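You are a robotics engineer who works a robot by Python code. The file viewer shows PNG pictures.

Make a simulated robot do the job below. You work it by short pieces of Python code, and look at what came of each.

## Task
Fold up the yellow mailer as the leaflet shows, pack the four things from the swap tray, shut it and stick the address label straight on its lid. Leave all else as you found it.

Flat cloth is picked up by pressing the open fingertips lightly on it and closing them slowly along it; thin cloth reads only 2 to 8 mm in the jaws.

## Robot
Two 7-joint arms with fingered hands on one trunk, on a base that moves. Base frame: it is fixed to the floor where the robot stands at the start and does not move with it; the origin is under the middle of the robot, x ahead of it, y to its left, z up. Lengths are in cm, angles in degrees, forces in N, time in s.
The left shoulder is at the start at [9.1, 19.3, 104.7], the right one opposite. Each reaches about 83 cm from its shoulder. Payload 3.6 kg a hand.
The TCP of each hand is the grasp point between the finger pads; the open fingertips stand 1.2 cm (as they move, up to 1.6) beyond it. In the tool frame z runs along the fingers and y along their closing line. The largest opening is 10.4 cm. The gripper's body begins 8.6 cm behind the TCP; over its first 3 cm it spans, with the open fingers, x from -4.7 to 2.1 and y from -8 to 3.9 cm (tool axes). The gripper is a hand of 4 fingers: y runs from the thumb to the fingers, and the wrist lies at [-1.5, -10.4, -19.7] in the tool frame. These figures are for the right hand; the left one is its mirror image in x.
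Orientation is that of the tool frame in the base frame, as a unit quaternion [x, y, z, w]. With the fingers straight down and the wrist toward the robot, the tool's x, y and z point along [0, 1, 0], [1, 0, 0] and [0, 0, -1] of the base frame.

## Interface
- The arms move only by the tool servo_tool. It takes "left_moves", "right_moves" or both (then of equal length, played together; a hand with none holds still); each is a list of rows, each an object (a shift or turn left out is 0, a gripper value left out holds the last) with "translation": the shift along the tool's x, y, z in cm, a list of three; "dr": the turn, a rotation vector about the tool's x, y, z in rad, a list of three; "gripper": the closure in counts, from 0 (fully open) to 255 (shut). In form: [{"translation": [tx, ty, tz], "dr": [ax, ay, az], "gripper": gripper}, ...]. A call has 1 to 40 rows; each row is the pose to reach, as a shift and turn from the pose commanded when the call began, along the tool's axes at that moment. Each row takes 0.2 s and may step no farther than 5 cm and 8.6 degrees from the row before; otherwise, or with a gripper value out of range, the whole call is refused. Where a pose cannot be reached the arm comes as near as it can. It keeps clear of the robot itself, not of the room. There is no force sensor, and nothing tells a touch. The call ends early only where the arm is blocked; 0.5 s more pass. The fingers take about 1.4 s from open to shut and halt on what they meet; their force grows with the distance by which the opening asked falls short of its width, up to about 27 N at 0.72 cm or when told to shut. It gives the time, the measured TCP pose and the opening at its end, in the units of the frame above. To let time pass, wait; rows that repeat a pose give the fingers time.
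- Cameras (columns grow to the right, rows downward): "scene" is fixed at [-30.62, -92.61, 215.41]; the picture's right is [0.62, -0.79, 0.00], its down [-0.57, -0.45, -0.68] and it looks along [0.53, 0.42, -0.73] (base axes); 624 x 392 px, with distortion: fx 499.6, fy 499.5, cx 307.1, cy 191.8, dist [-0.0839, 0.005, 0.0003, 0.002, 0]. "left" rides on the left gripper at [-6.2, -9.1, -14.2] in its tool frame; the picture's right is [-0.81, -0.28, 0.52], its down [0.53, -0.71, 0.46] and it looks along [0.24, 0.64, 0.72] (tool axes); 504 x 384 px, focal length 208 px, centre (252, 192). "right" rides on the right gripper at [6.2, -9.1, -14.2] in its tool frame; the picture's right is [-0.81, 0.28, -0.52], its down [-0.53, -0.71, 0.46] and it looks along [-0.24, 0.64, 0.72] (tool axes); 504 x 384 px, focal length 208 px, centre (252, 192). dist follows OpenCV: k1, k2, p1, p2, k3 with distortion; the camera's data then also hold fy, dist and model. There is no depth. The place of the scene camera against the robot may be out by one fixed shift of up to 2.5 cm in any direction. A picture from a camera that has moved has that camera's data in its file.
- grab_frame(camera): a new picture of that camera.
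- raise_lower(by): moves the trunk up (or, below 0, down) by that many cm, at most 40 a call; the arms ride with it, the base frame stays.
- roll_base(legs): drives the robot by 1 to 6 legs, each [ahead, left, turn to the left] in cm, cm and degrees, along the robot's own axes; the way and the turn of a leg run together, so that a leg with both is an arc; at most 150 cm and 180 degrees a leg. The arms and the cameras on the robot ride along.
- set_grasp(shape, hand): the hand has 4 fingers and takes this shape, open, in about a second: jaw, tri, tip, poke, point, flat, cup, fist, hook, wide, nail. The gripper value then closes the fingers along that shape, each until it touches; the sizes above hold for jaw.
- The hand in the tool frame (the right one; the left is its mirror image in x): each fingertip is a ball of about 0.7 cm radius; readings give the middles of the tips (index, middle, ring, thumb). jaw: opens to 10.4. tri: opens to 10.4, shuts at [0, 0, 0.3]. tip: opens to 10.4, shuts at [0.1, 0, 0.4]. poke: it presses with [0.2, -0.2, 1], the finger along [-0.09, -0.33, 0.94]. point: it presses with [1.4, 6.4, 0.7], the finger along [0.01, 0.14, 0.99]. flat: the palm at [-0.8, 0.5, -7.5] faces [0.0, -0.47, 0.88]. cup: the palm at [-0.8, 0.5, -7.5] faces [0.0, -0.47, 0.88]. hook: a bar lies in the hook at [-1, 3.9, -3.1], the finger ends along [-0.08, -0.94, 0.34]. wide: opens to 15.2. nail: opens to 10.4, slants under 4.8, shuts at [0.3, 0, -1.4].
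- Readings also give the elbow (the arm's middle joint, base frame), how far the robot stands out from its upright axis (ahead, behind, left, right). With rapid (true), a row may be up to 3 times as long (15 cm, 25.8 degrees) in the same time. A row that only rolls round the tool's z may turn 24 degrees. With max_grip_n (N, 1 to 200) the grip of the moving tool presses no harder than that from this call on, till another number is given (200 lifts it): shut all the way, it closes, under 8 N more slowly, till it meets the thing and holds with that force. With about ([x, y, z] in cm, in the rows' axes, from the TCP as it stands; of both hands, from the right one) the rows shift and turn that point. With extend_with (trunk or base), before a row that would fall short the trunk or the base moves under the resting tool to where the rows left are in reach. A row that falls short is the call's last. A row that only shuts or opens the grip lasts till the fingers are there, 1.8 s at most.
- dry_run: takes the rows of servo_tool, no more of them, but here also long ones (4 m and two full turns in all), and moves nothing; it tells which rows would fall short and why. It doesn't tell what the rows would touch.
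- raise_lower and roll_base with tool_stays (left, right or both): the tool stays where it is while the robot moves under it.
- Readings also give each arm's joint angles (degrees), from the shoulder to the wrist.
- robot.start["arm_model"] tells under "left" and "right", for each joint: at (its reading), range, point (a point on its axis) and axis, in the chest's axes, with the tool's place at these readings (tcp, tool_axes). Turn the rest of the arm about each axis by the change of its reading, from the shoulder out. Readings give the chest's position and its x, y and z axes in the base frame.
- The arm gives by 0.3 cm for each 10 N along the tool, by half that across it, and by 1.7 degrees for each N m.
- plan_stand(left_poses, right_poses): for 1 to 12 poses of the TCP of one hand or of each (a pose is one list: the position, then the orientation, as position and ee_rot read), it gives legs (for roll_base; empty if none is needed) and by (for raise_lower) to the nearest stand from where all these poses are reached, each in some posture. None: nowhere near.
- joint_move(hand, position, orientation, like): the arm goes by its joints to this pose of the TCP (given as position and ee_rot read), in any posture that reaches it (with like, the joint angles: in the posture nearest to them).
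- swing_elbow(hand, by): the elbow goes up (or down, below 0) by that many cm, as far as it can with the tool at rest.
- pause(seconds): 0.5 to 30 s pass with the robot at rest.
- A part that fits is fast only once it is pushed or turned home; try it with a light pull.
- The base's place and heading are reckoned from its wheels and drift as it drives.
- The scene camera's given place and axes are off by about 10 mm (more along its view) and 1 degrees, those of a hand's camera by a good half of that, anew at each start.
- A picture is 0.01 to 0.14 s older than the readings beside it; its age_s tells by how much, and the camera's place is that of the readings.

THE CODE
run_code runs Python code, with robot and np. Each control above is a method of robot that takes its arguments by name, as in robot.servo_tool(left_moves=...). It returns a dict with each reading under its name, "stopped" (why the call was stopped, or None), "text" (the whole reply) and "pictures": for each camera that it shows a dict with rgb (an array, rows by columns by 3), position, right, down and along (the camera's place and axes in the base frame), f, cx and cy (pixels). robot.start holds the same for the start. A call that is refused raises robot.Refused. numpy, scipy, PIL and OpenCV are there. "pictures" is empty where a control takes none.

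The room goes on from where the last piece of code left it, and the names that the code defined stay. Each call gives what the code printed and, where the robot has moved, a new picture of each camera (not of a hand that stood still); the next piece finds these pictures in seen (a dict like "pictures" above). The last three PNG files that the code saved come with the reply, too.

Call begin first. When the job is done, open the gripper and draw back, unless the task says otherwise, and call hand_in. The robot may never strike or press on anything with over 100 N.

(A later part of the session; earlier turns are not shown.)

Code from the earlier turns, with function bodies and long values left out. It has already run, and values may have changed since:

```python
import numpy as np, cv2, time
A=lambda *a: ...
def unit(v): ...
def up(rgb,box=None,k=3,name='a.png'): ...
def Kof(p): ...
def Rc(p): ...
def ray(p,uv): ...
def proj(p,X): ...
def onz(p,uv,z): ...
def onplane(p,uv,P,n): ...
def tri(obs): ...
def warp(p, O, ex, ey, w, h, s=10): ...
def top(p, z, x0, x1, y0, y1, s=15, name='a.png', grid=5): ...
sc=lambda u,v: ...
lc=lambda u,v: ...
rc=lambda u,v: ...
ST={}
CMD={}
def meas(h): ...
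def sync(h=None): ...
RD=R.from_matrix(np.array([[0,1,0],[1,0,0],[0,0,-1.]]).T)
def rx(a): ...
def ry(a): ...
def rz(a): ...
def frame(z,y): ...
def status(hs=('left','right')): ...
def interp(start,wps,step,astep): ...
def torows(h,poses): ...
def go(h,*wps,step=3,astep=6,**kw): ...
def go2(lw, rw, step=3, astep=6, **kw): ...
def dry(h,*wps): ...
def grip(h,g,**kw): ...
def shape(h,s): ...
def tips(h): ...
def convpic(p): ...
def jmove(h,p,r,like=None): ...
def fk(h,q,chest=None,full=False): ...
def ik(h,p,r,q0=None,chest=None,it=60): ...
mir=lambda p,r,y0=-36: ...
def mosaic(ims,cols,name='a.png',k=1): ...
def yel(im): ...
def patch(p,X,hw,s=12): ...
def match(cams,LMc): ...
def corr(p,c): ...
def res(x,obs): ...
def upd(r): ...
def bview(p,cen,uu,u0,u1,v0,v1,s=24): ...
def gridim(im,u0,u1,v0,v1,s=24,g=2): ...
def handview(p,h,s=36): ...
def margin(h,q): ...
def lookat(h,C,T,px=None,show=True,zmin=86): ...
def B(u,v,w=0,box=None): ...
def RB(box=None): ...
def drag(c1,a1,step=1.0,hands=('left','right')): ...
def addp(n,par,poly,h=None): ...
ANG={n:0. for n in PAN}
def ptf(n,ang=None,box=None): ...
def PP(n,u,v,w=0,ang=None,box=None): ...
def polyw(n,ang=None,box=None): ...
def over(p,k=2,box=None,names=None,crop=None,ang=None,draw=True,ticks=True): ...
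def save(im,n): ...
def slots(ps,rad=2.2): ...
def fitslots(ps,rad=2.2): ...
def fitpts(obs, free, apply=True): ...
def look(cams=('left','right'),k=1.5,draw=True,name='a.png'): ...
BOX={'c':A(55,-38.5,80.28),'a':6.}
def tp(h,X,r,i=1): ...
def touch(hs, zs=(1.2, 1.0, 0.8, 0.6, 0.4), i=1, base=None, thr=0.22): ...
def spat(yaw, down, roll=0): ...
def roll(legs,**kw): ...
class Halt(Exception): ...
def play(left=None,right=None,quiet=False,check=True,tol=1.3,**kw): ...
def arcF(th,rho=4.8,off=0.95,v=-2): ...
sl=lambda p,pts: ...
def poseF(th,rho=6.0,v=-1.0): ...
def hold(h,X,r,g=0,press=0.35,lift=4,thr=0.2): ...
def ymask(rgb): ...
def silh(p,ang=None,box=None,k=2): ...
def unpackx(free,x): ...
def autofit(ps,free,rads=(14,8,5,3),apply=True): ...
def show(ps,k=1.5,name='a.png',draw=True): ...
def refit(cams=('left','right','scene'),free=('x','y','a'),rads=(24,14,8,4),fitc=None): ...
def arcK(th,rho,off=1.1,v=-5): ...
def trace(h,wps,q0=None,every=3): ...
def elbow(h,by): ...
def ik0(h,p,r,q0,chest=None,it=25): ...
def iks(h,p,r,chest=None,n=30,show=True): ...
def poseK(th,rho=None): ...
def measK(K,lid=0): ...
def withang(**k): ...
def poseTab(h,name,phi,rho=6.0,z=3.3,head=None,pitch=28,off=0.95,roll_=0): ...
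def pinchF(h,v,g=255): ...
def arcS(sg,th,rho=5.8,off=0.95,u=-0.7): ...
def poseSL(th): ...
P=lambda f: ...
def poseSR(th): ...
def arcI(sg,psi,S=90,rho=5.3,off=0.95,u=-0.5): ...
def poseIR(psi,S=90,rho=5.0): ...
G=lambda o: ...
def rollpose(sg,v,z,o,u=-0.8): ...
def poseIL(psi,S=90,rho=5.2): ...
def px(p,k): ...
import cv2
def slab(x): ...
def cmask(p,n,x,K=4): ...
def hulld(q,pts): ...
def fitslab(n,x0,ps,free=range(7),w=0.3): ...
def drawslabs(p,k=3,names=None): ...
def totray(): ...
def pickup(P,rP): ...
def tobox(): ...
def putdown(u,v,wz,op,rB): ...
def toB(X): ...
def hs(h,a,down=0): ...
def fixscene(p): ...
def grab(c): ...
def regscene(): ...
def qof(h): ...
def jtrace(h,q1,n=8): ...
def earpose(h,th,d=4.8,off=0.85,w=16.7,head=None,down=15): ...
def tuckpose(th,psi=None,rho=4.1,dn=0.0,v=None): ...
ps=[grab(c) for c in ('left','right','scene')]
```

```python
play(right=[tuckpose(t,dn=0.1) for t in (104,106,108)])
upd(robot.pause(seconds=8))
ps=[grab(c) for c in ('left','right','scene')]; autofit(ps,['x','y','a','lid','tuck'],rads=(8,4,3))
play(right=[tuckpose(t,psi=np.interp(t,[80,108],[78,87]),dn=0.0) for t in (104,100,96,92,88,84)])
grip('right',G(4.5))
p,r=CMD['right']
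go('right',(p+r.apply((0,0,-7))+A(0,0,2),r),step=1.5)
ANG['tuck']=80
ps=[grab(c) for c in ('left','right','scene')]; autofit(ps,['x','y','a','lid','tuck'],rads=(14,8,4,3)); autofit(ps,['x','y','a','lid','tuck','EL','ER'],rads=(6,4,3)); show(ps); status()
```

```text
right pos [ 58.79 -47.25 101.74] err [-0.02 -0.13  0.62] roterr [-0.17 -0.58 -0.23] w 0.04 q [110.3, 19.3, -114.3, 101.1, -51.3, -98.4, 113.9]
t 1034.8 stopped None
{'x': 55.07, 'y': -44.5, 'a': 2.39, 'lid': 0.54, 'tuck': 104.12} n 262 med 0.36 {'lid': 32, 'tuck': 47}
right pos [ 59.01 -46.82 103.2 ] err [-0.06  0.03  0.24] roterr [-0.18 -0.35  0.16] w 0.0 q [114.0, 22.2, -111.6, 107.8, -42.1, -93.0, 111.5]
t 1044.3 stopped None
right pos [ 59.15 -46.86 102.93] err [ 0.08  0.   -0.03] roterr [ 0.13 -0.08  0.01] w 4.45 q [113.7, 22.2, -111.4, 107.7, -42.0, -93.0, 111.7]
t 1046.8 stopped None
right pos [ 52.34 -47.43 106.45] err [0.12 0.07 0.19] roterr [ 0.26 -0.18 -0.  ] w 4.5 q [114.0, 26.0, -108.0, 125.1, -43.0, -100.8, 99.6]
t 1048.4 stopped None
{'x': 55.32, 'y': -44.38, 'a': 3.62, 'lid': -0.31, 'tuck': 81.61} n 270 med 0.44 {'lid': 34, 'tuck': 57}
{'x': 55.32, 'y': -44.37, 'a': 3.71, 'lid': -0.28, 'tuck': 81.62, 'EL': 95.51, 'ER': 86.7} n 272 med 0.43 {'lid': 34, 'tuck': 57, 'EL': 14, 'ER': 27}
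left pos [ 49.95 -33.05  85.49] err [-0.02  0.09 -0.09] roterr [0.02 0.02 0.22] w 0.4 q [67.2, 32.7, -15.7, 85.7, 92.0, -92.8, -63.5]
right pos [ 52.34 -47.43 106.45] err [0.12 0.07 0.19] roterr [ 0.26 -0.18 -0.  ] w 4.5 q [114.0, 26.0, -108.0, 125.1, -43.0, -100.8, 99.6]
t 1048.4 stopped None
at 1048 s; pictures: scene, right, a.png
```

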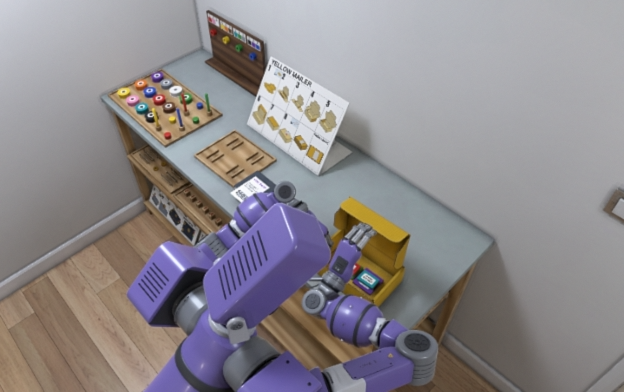

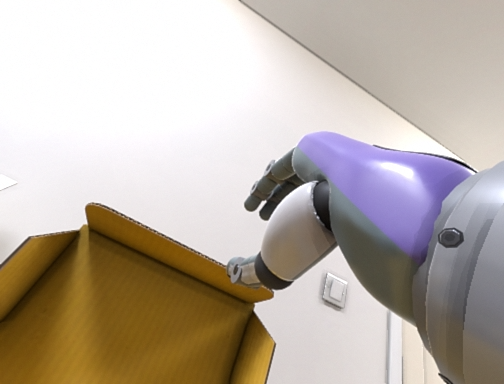

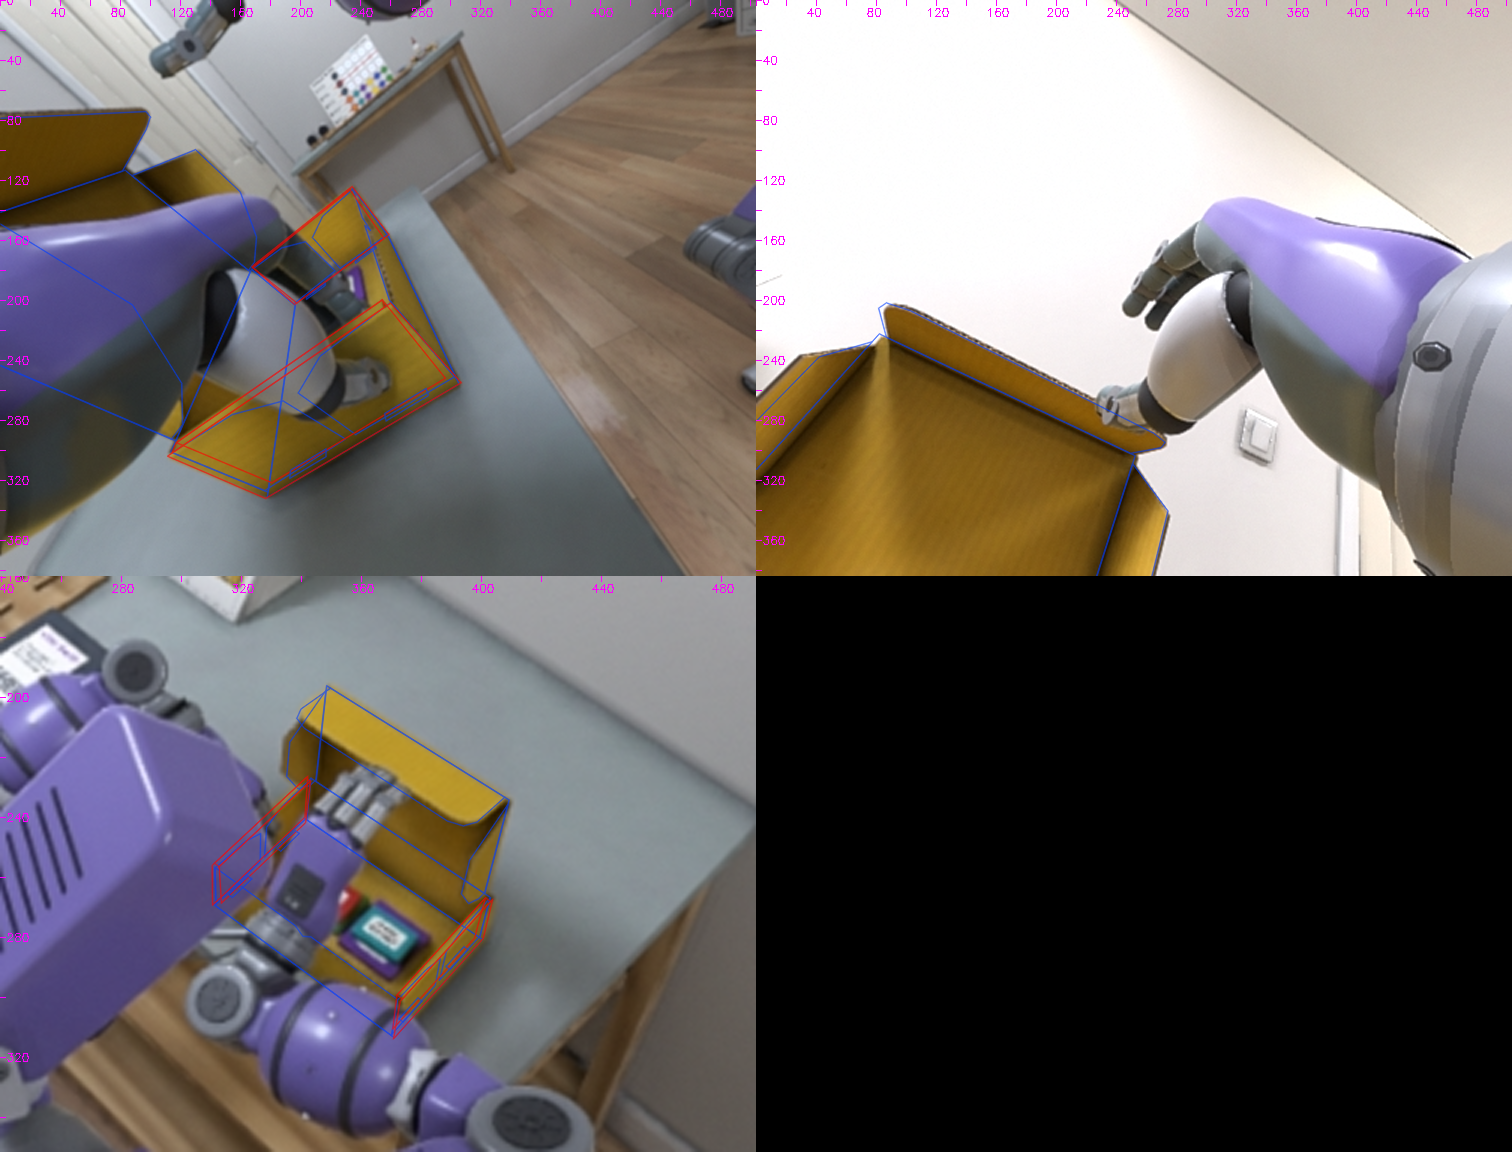

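```python
go('left',(CMD['left'][0]+A(0,0,0.2),None),quiet=True)
grip('left',G(3.5),max_grip_n=200)
go('left',(B(-5,13,11),None),(B(-5,19,17),RB()*rz(-45)*ry(-20)*RD),(B(0,18.5,20),RB()*rz(-8)*ry(-15)*RD),step=2.5,astep=5)
go('right',(B(-4,-12,27),RB()*rz(8)*ry(-45)*RD),(B(-2,-18.5,22),RB()*rz(8)*ry(-15)*RD),(B(0,-18.5,20),None),step=2.5,astep=5)
upd(robot.pause(seconds=0.5))
ANG['EL']=89;ANG['ER']=89
ps=[grab(c) for c in ('left','right','scene')]; autofit(ps,['x','y','a','lid','tuck'],rads=(8,4,3)); print([toB(p['position']) for p in ps[:2]])
mosaic([over(ps[0],4,crop=(280,130,460,330)),over(ps[1],4,crop=(44,130,224,330))],2,'a.png'); show(ps,name='b.png')
print(spat(0,0).as_matrix().round(2),spat(0,35).as_matrix().round(2),spat(30,35).as_matrix().round(2))
```

```text
left pos [ 50.02 -33.16  85.71] err [ 0.05 -0.02 -0.07] roterr [0.01 0.11 0.09] w 3.22 q [67.4, 32.7, -15.6, 85.8, 92.1, -92.9, -63.4]
t 1050.6 stopped None
left pos [ 54.27 -25.99 100.32] err [ 0.14 -0.09  0.04] roterr [-0.3   0.13  0.07] w 3.22 q [73.9, 40.5, -15.5, 122.8, 37.4, -96.1, 30.3]
t 1055.2 stopped None
right pos [ 56.56 -62.81 100.28] err [0.04 0.02 0.  ] roterr [0.17 0.23 0.18] w 4.5 q [135.7, 53.3, -99.0, 114.9, 55.1, -57.1, 61.7]
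t 1058.7 stopped None
{'x': 55.24, 'y': -44.55, 'a': 3.39, 'lid': -0.44, 'tuck': 80.27} n 326 med 0.43 {'lid': 81, 'tuck': 51}
[array([-12.43,  13.68,  30.72]), array([-12.52, -14.27,  31.68])]
[[ 0.    0.88  0.47]
 [ 1.    0.    0.  ]
 [ 0.    0.47 -0.88]] [[ 0.    0.99 -0.12]
 [ 1.    0.    0.  ]
 [ 0.   -0.12 -0.99]] [[-0.5   0.86 -0.11]
 [ 0.87  0.5  -0.06]
 [-0.   -0.12 -0.99]]
at 1059 s; pictures: scene, right, left, a.png, b.png
```

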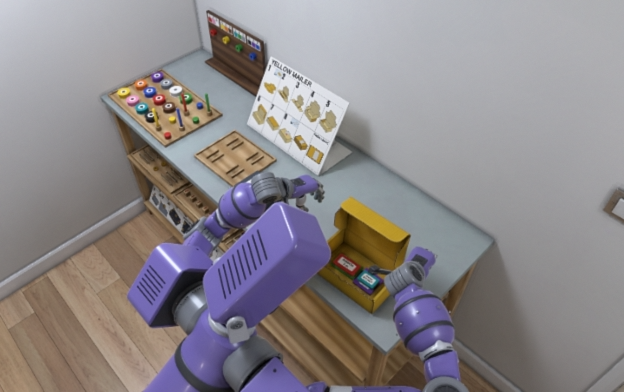

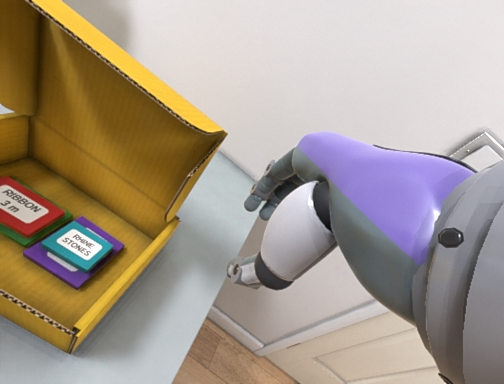

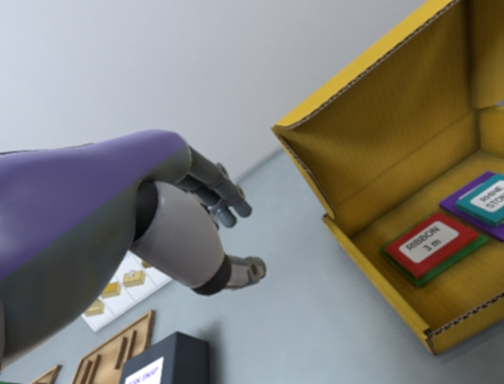

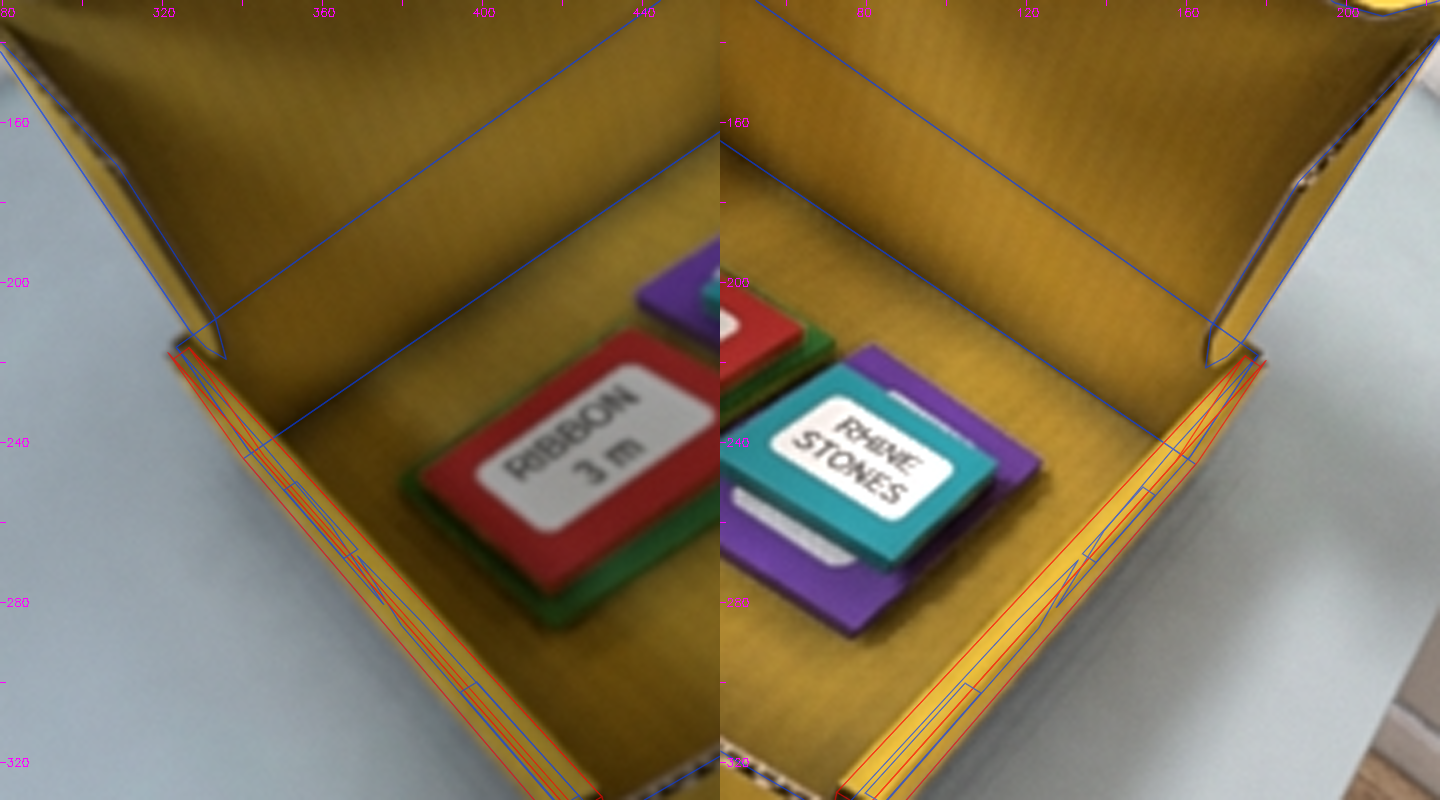

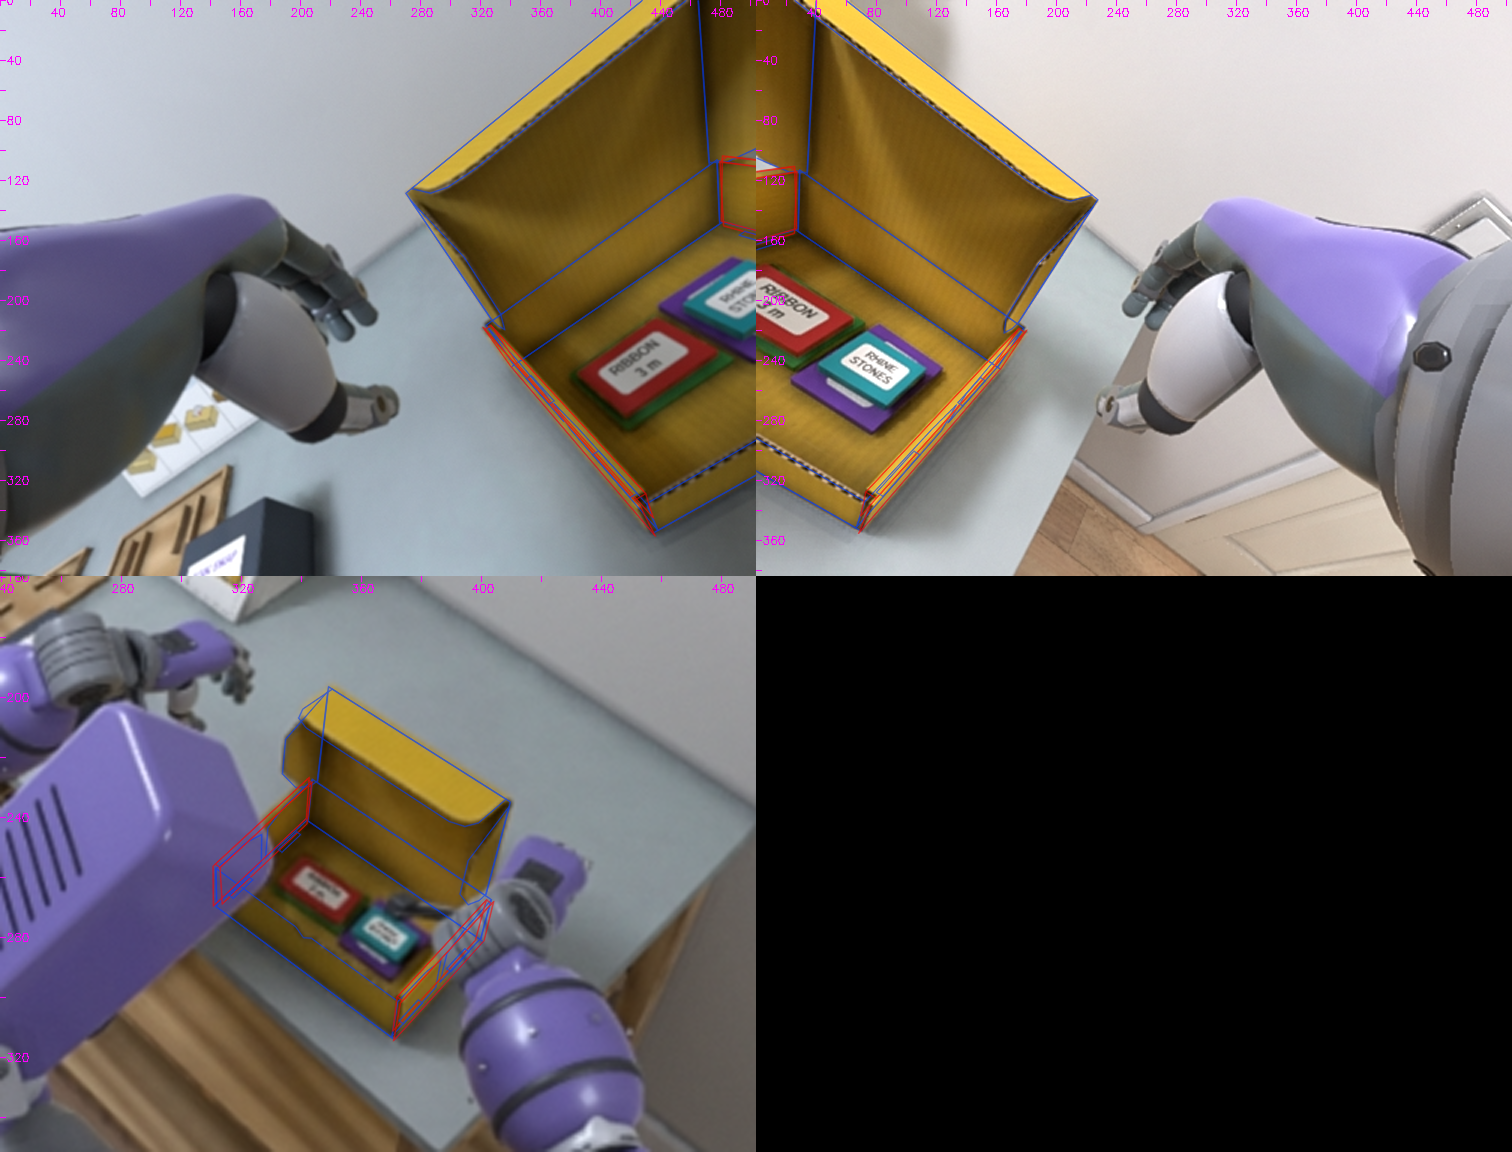

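```python
go2([(B(-1,21,27),RB()*rz(-15)*ry(-10)*RD)],[(B(-1,-21,27),RB()*rz(15)*ry(-10)*RD)],step=2.5,quiet=True)
roll([[-10,0,4]])
shape('left','flat'); shape('right','flat'); upd(robot.pause(seconds=1)); sync(); status()
print(ST['left_fingertips'],ST['right_fingertips'])
ps=[grab(c) for c in ('left','right')]; autofit(ps,['x','y','a'],rads=(20,12,8,4)); autofit(ps,['x','y','a','lid','tuck'],rads=(6,4,3)); regscene(); ps.append(grab('scene')); show(ps)
```

```text
base [-18.66, -45.76, -4.7] None
left pos [ 41.1  -20.01 107.16] err [0. 0. 0.] roterr [0. 0. 0.] w 0.0 q [88.0, 45.6, -15.7, 114.6, 55.5, -101.8, 23.8]
right pos [ 46.49 -61.82 107.2 ] err [0. 0. 0.] roterr [0. 0. 0.] w 0.0 q [144.8, 56.0, -96.3, 107.6, 79.5, -59.3, 37.9]
t 1064.8 stopped None
[[-1.16, 9.28, -2.07], [1.08, 10.58, -1.84], [3.23, 9.79, -2.42], [-3.88, 5.63, -4.7]] [[1.16, 9.74, -2.53], [-0.94, 10.58, -1.84], [-3.21, 9.8, -2.39], [4.1, 5.67, -4.73]]
{'x': 55.33, 'y': -44.51, 'a': 3.44} n 374 med 0.74 {}
{'x': 55.47, 'y': -44.49, 'a': 3.69, 'lid': 0.63, 'tuck': 77.64} n 360 med 0.66 {'lid': 55, 'tuck': 44}
{'x': 55.64, 'y': -44.5, 'a': 3.19} n 139 med 0.26 {}
scene shift [-0.17  0.01  0.  ] 0.5
at 1065 s; pictures: scene, right, left, a.png
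```

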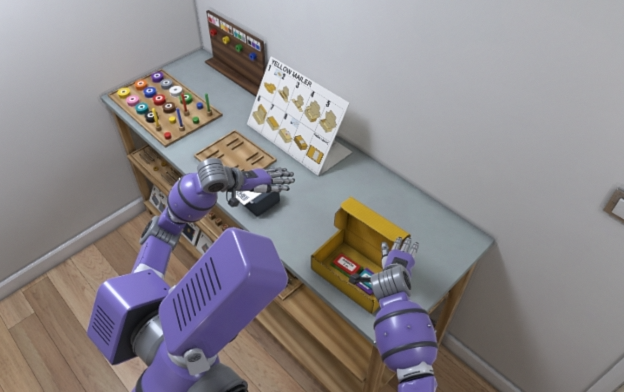

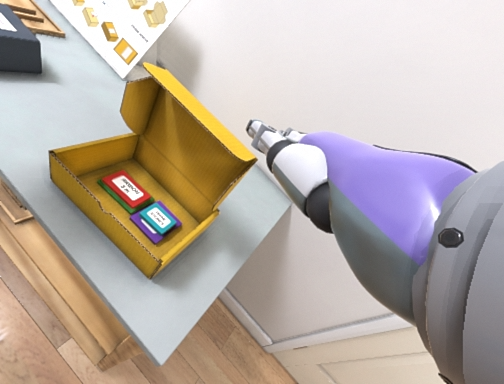

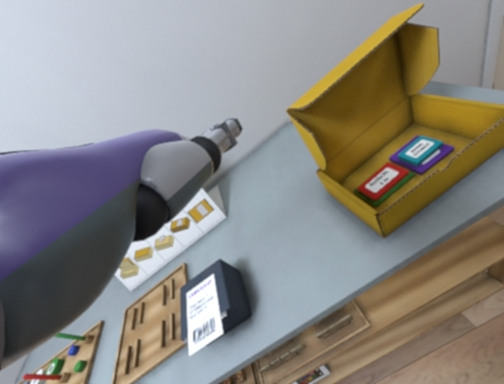

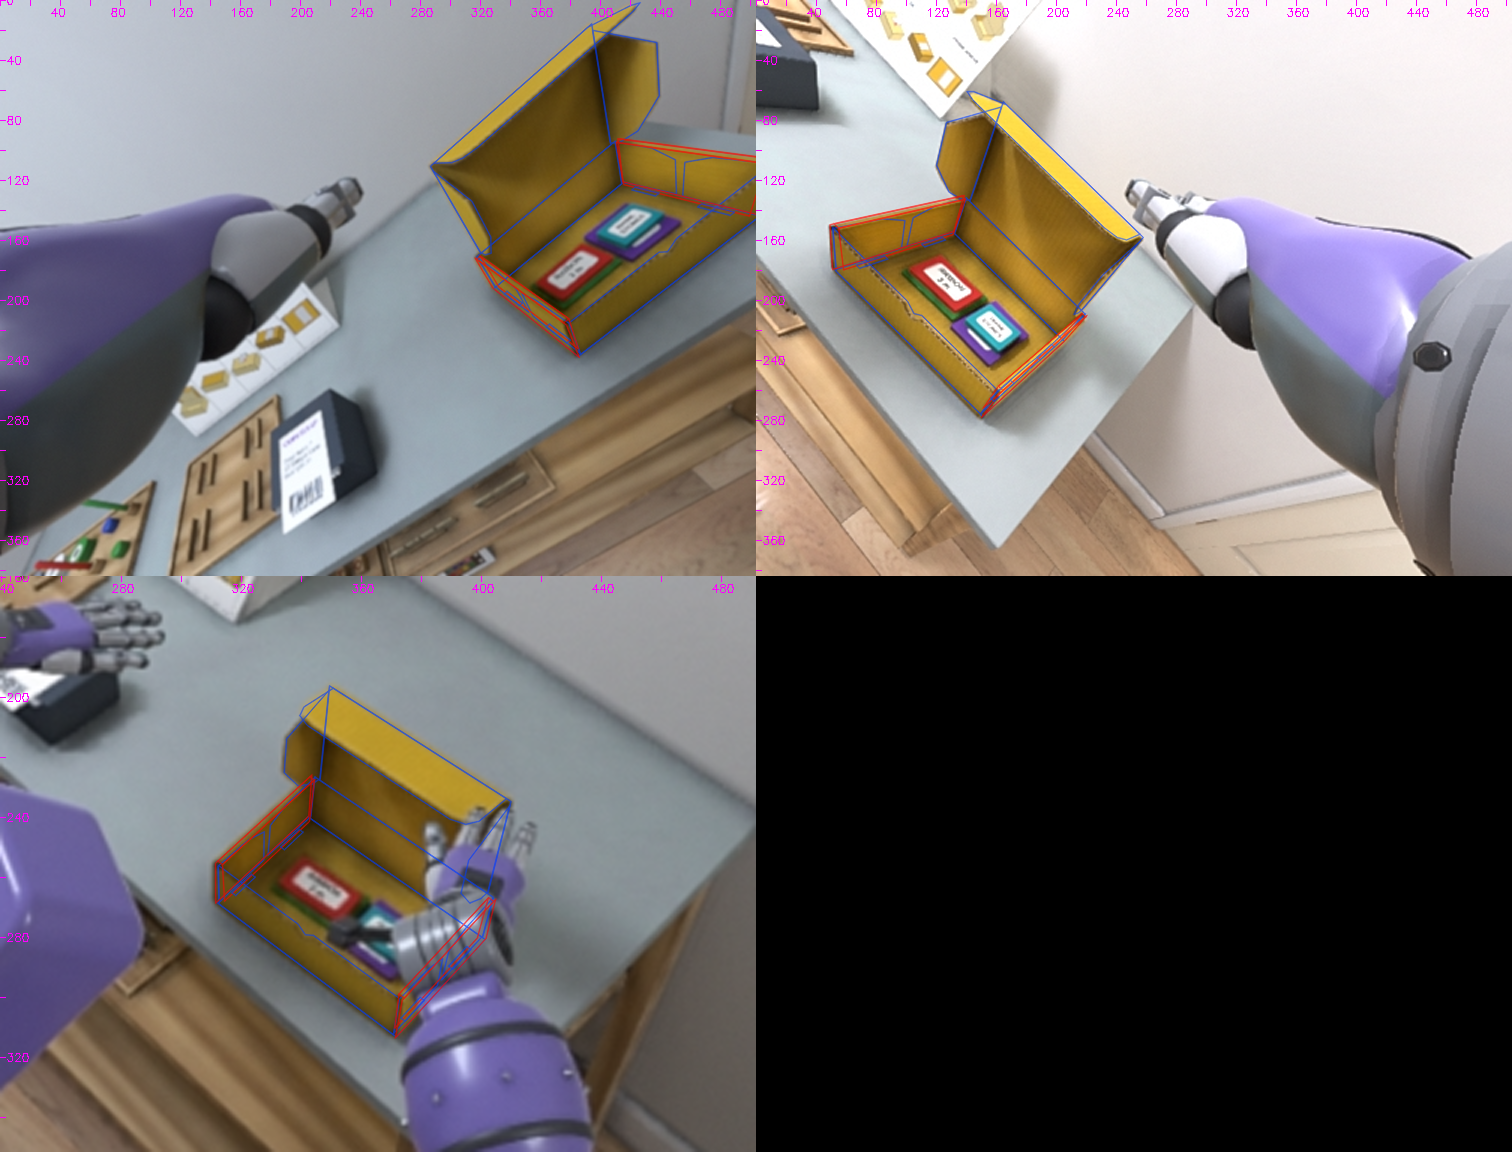

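```python
ANG['tuck']=80.5; ANG['lid']=0; BOX['a']=3.5; BOX['c'][:2]=(55.45,-44.5)
HH=toB(PP('lid',14.88,0,0)); print('hinge',HH)
def cornerpose(tau,down=35,gap=0.0,v=-0.5,head=6,over_=3.0):
    t=np.radians(tau); d=np.radians(down); L=15.05
    C=A(HH[0]-L*np.sin(t),v,HH[2]+L*np.cos(t)); n=A(np.sin(d),0,np.cos(d)); f=A(np.cos(d),0,-np.sin(d))
    return tp('right',B(*(C+(0.8+gap)*n+over_*f)),RB()*spat(head,down))
p,r=cornerpose(-2,gap=5)
go('right',(CMD['right'][0]+A(0,0,3),None),(p,r),cornerpose(-2,gap=1.2),step=2.5,astep=5)
print([toB(t).round(2).tolist() for t in tips('right')])
play(right=[cornerpose(-2,gap=g) for g in (0.8,0.4,0.1)]+[cornerpose(t,gap=-0.1) for t in np.arange(0,31,2.5)])
ANG['lid']=32
ps=[grab(c) for c in ('left','right','scene')]; autofit(ps,['x','y','a','lid'],rads=(14,8,4,3)); show(ps); status()
print([toB(t).round(2).tolist() for t in tips('right')])
```

```text
hinge [ 7.91 -0.    7.23]
right pos [ 56.86 -45.1  101.94] err [0.1  0.01 0.02] roterr [-0.11  0.04  0.06] w 0.0 q [135.9, 6.1, -98.7, 47.9, 88.0, -70.0, 36.8]
t 1067.8 stopped None
[[11.17, 1.53, 22.98], [12.14, -0.49, 22.19], [11.67, -2.82, 22.84], [7.11, 4.06, 25.65]]
right pos [ 47.84 -45.87  99.08] err [-0.14 -0.22  0.23] roterr [ 0.33 -0.72 -0.04] w 9.6 q [138.8, 20.7, -101.7, 85.8, 80.0, -69.8, 61.9]
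t 1071.5 stopped None
{'x': 54.63, 'y': -44.64, 'a': 4.99, 'lid': 26.32} n 351 med 0.41 {'lid': 42}
left pos [ 41.07 -20.01 107.17] err [-0.03 -0.    0.01] roterr [0. 0. 0.] w 0.0 q [87.4, 45.7, -15.7, 114.7, 55.3, -101.4, 23.7]
right pos [ 47.84 -45.87  99.08] err [-0.14 -0.22  0.23] roterr [ 0.33 -0.72 -0.04] w 9.6 q [138.8, 20.7, -101.7, 85.8, 80.0, -69.8, 61.9]
t 1071.5 stopped None
[[2.84, 1.28, 20.13], [3.88, -0.73, 19.48], [3.35, -3.05, 20.1], [-1.06, 3.93, 22.91]]
at 1072 s; pictures: scene, right, a.png
```

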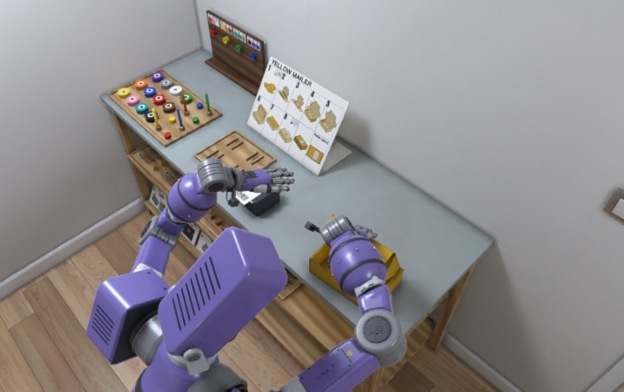

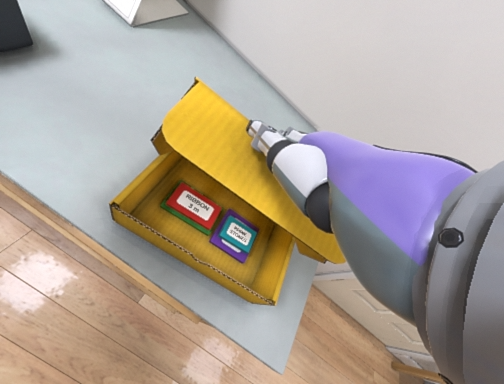

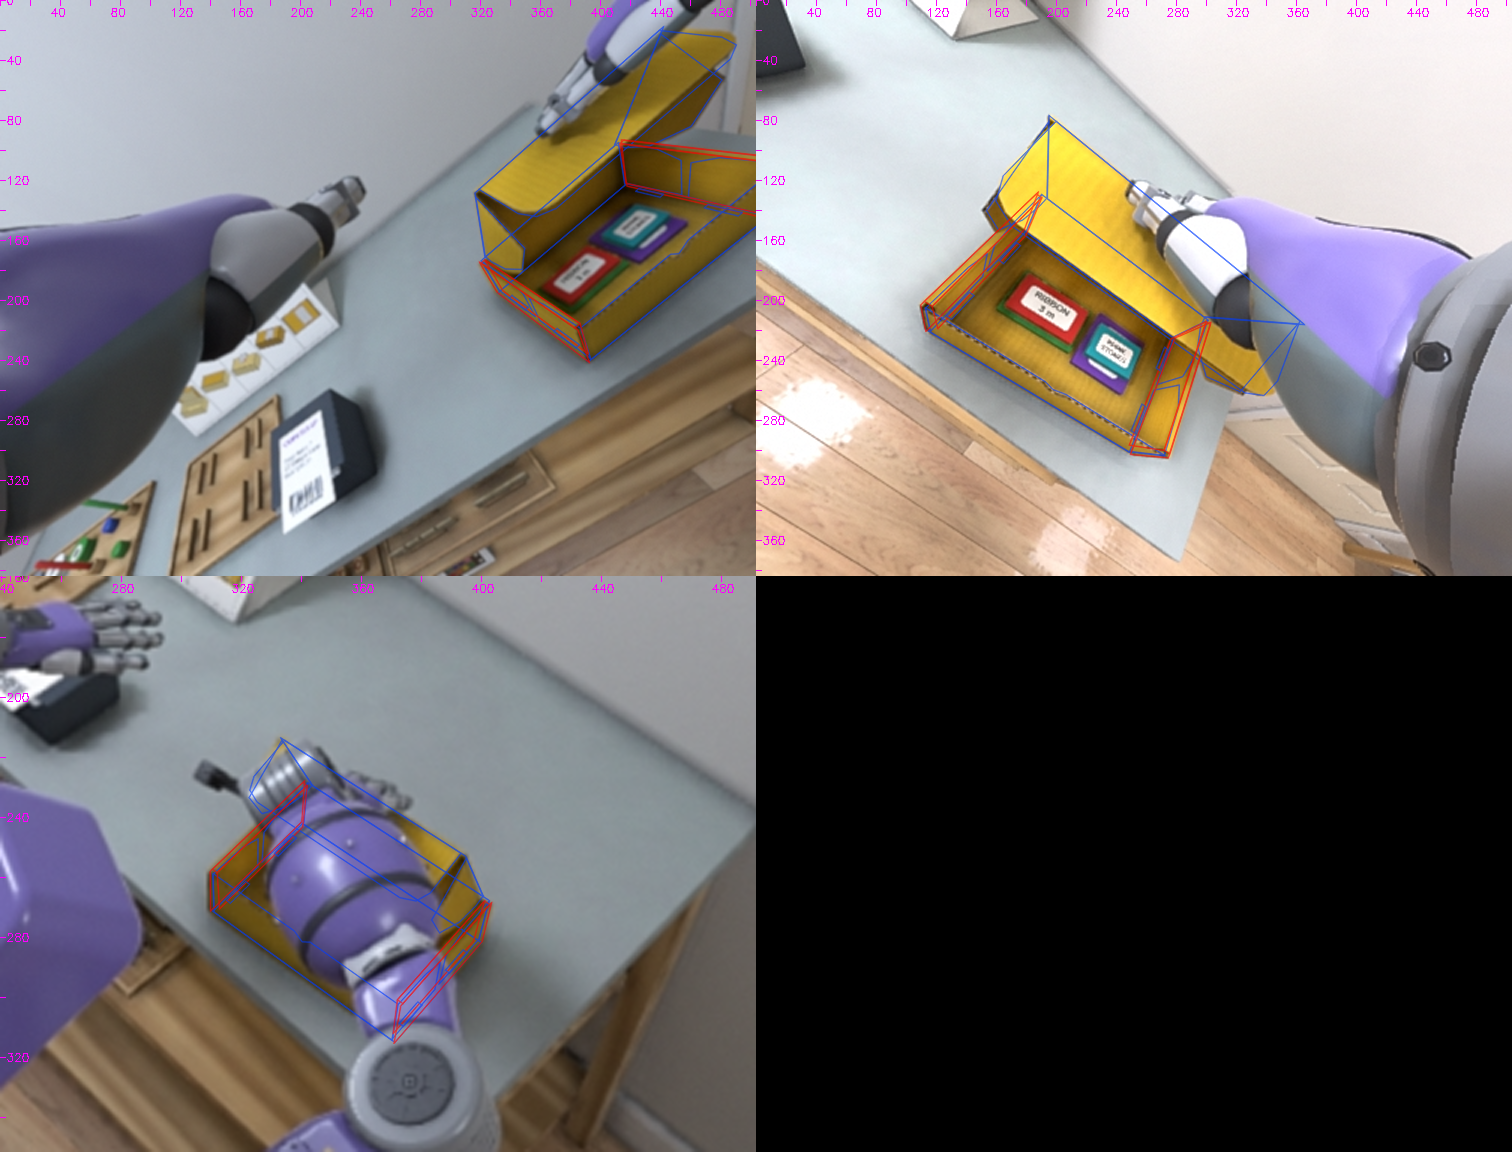

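```python
im=over(ps[0],6,crop=(300,0,504,200),draw=False,ticks=False)
im=np.asarray(im).copy()
for t in tips('right'):
    q=(proj(ps[0],t[None])[0]+0.5-A(300,0))*6; cv2.circle(im,tuple(q.astype(int)),6,(255,0,0),2)
save(im,'a.png')
print(ST['right_fingertips'])
```

```text
[[1.15, 9.63, -2.38], [-0.94, 10.58, -1.84], [-3.21, 9.8, -2.39], [4.1, 5.67, -4.73]]
at 1072 s; pictures: a.png
```

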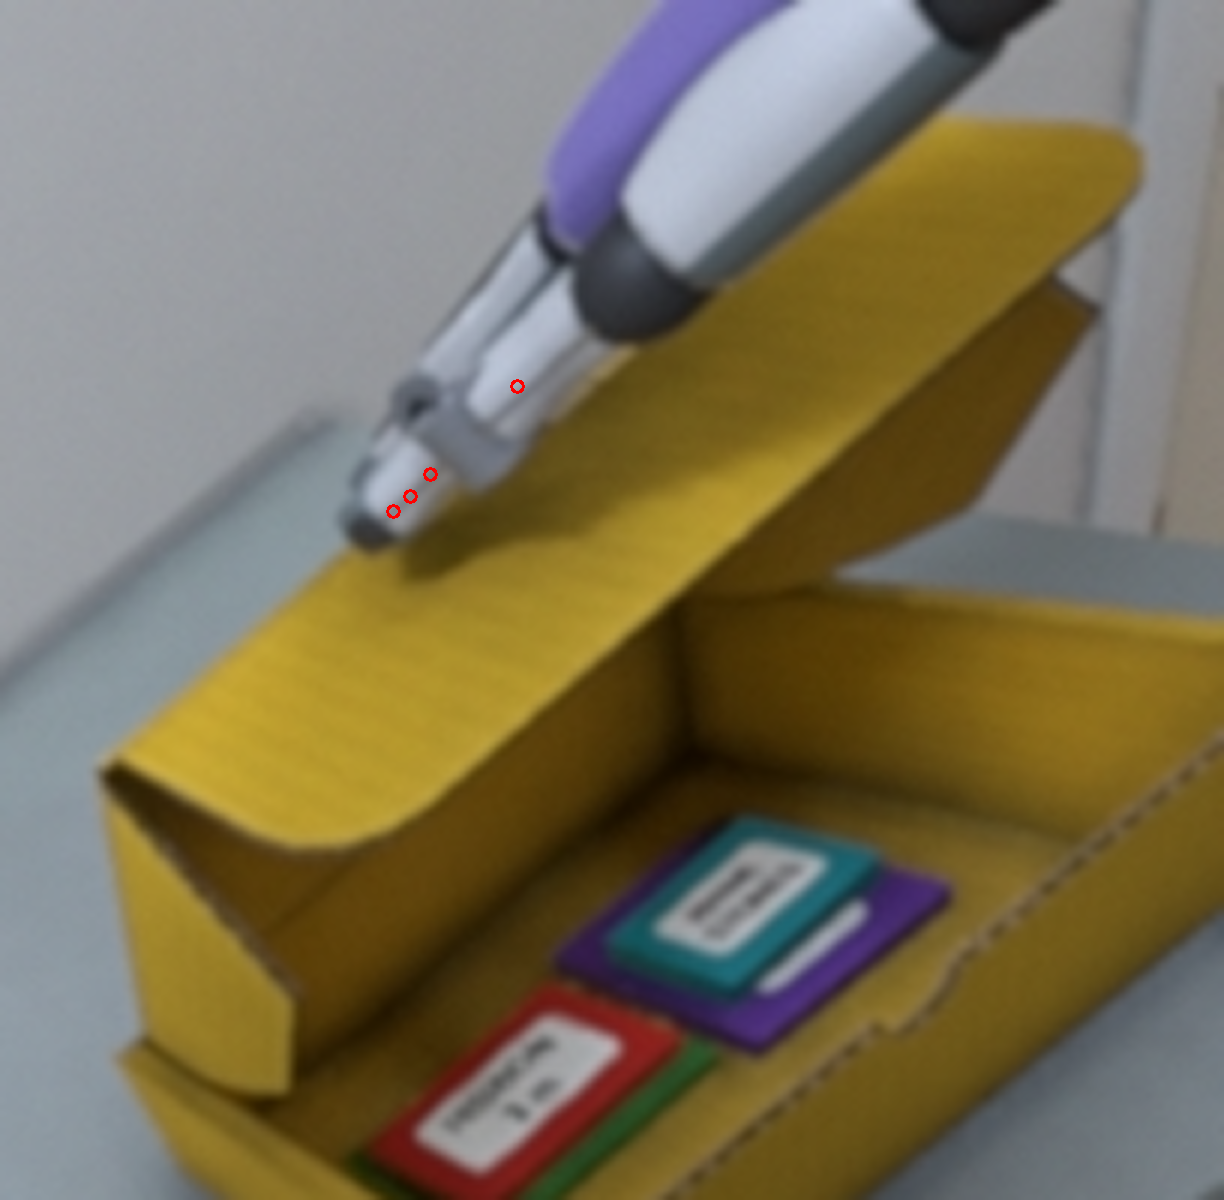

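```python
print(proj(ps[1],tips('right')).round(1), proj(ps[0],tips('right')).round(1))
X,e=tri([(ps[0],(362,86)),(ps[1],(254,128))]); print(toB(X),e, meas('right')[1].inv().apply(X-meas('right')[0]))
up(ps[1]['rgb'],(200,80,400,260),6,'a.png')
```

```text
[[278.2 143.2]
 [291.8 152.4]
 [310.1 165.6]
 [257.5 131.3]] [[365.1  84.7]
 [371.2  78.6]
 [385.8  63.9]
 [367.9  82.3]]
[-0.48  4.29 22.56] [0.09, 0.09] [ 4.42  6.32 -4.45]
at 1072 s; pictures: a.png
```

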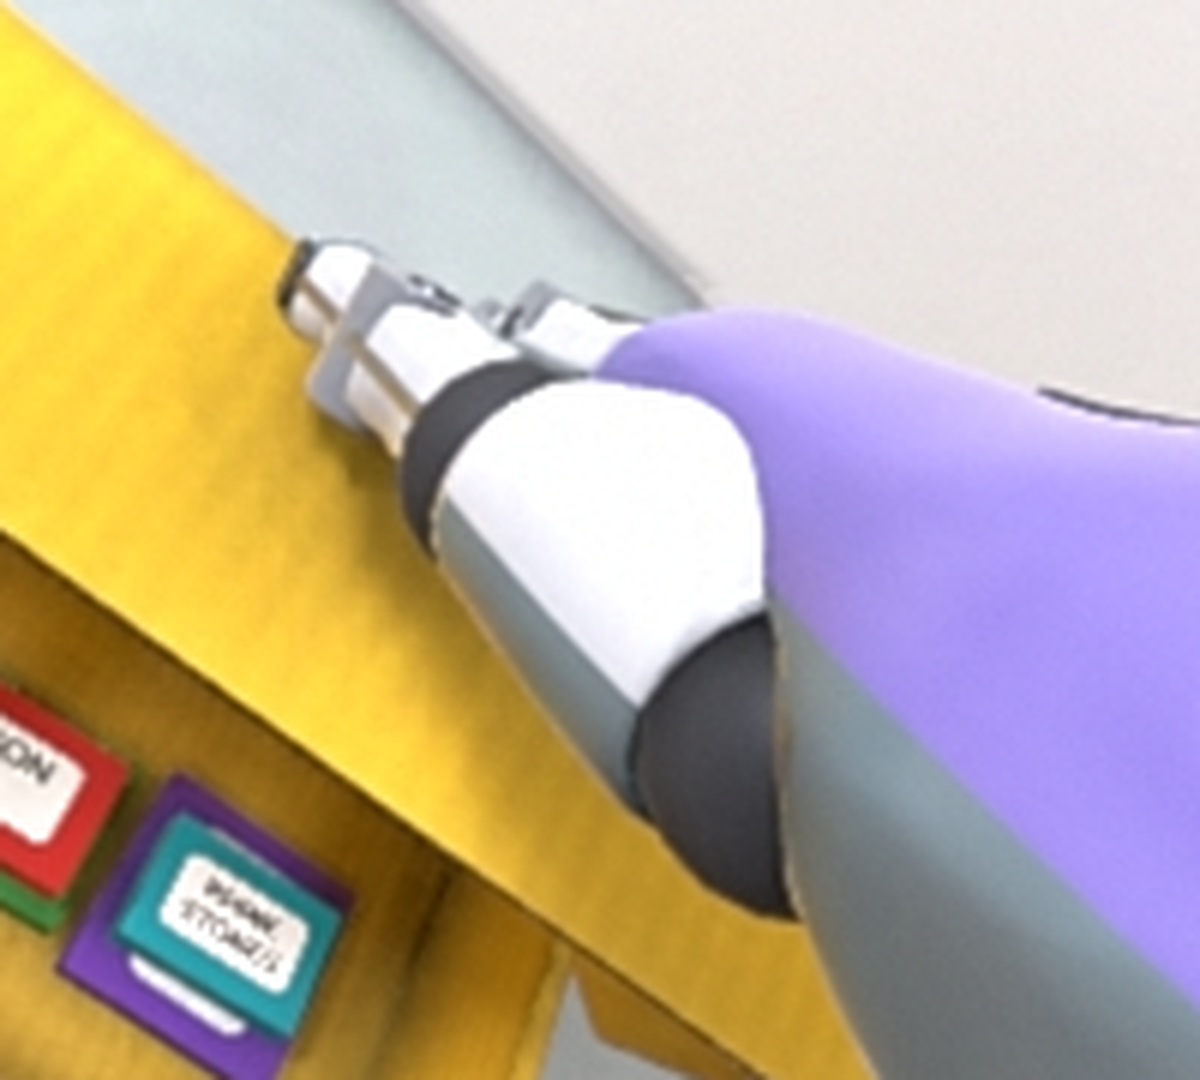

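```python
def lidpose(tau,rr,down=35,v=-0.7,head=6,extra=0.0):
    t=np.radians(tau); off=0.8+max(0,(15-rr)*np.tan(np.radians(90-tau-down-15)))-extra
    X=A(HH[0]-rr*np.sin(t)+off*np.cos(t),v,HH[2]+rr*np.cos(t)+off*np.sin(t))
    return tp('right',B(*X),RB()*spat(head,down))
taus=np.linspace(26,55,16)
play(right=[lidpose(t,np.interp(t,[25,40,55],[12.7,10,6]),np.interp(t,[40,55],[35,42]),head=np.interp(t,[25,55],[5,15]),extra=0.15) for t in taus])
ANG['lid']=56
ps=[grab(c) for c in ('left','right','scene')]; autofit(ps,['x','y','a','lid'],rads=(14,8,4,3)); autofit(ps,['x','y','a','lid','tuck'],rads=(6,4,3)); show(ps); status()
print([toB(t).round(2).tolist() for t in tips('right')])
```

```text
right pos [ 47.54 -47.82  92.31] err [-0.12  0.01  0.06] roterr [ 0.24 -0.3  -0.12] w 9.6 q [131.9, 22.4, -103.1, 81.8, 84.8, -65.2, 44.8]
t 1075.3 stopped None
{'x': 56.04, 'y': -45.04, 'a': -1.76, 'lid': 61.95} n 298 med 0.61 {'lid': 49}
{'x': 56.03, 'y': -45.08, 'a': -1.82, 'lid': 61.95, 'tuck': 77.84} n 303 med 0.64 {'lid': 49, 'tuck': 9}
left pos [ 41.09 -20.01 107.17] err [-0.01 -0.    0.01] roterr [0. 0. 0.] w 0.0 q [87.7, 45.7, -15.7, 114.7, 55.4, -101.6, 23.7]
right pos [ 47.54 -47.82  92.31] err [-0.12  0.01  0.06] roterr [ 0.24 -0.3  -0.12] w 9.6 q [131.9, 22.4, -103.1, 81.8, 84.8, -65.2, 44.8]
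t 1075.3 stopped None
[[0.55, 1.88, 12.44], [2.11, -0.03, 11.42], [2.16, -2.26, 12.04], [-3.69, 3.18, 15.28]]
at 1075 s; pictures: scene, right, a.png
```

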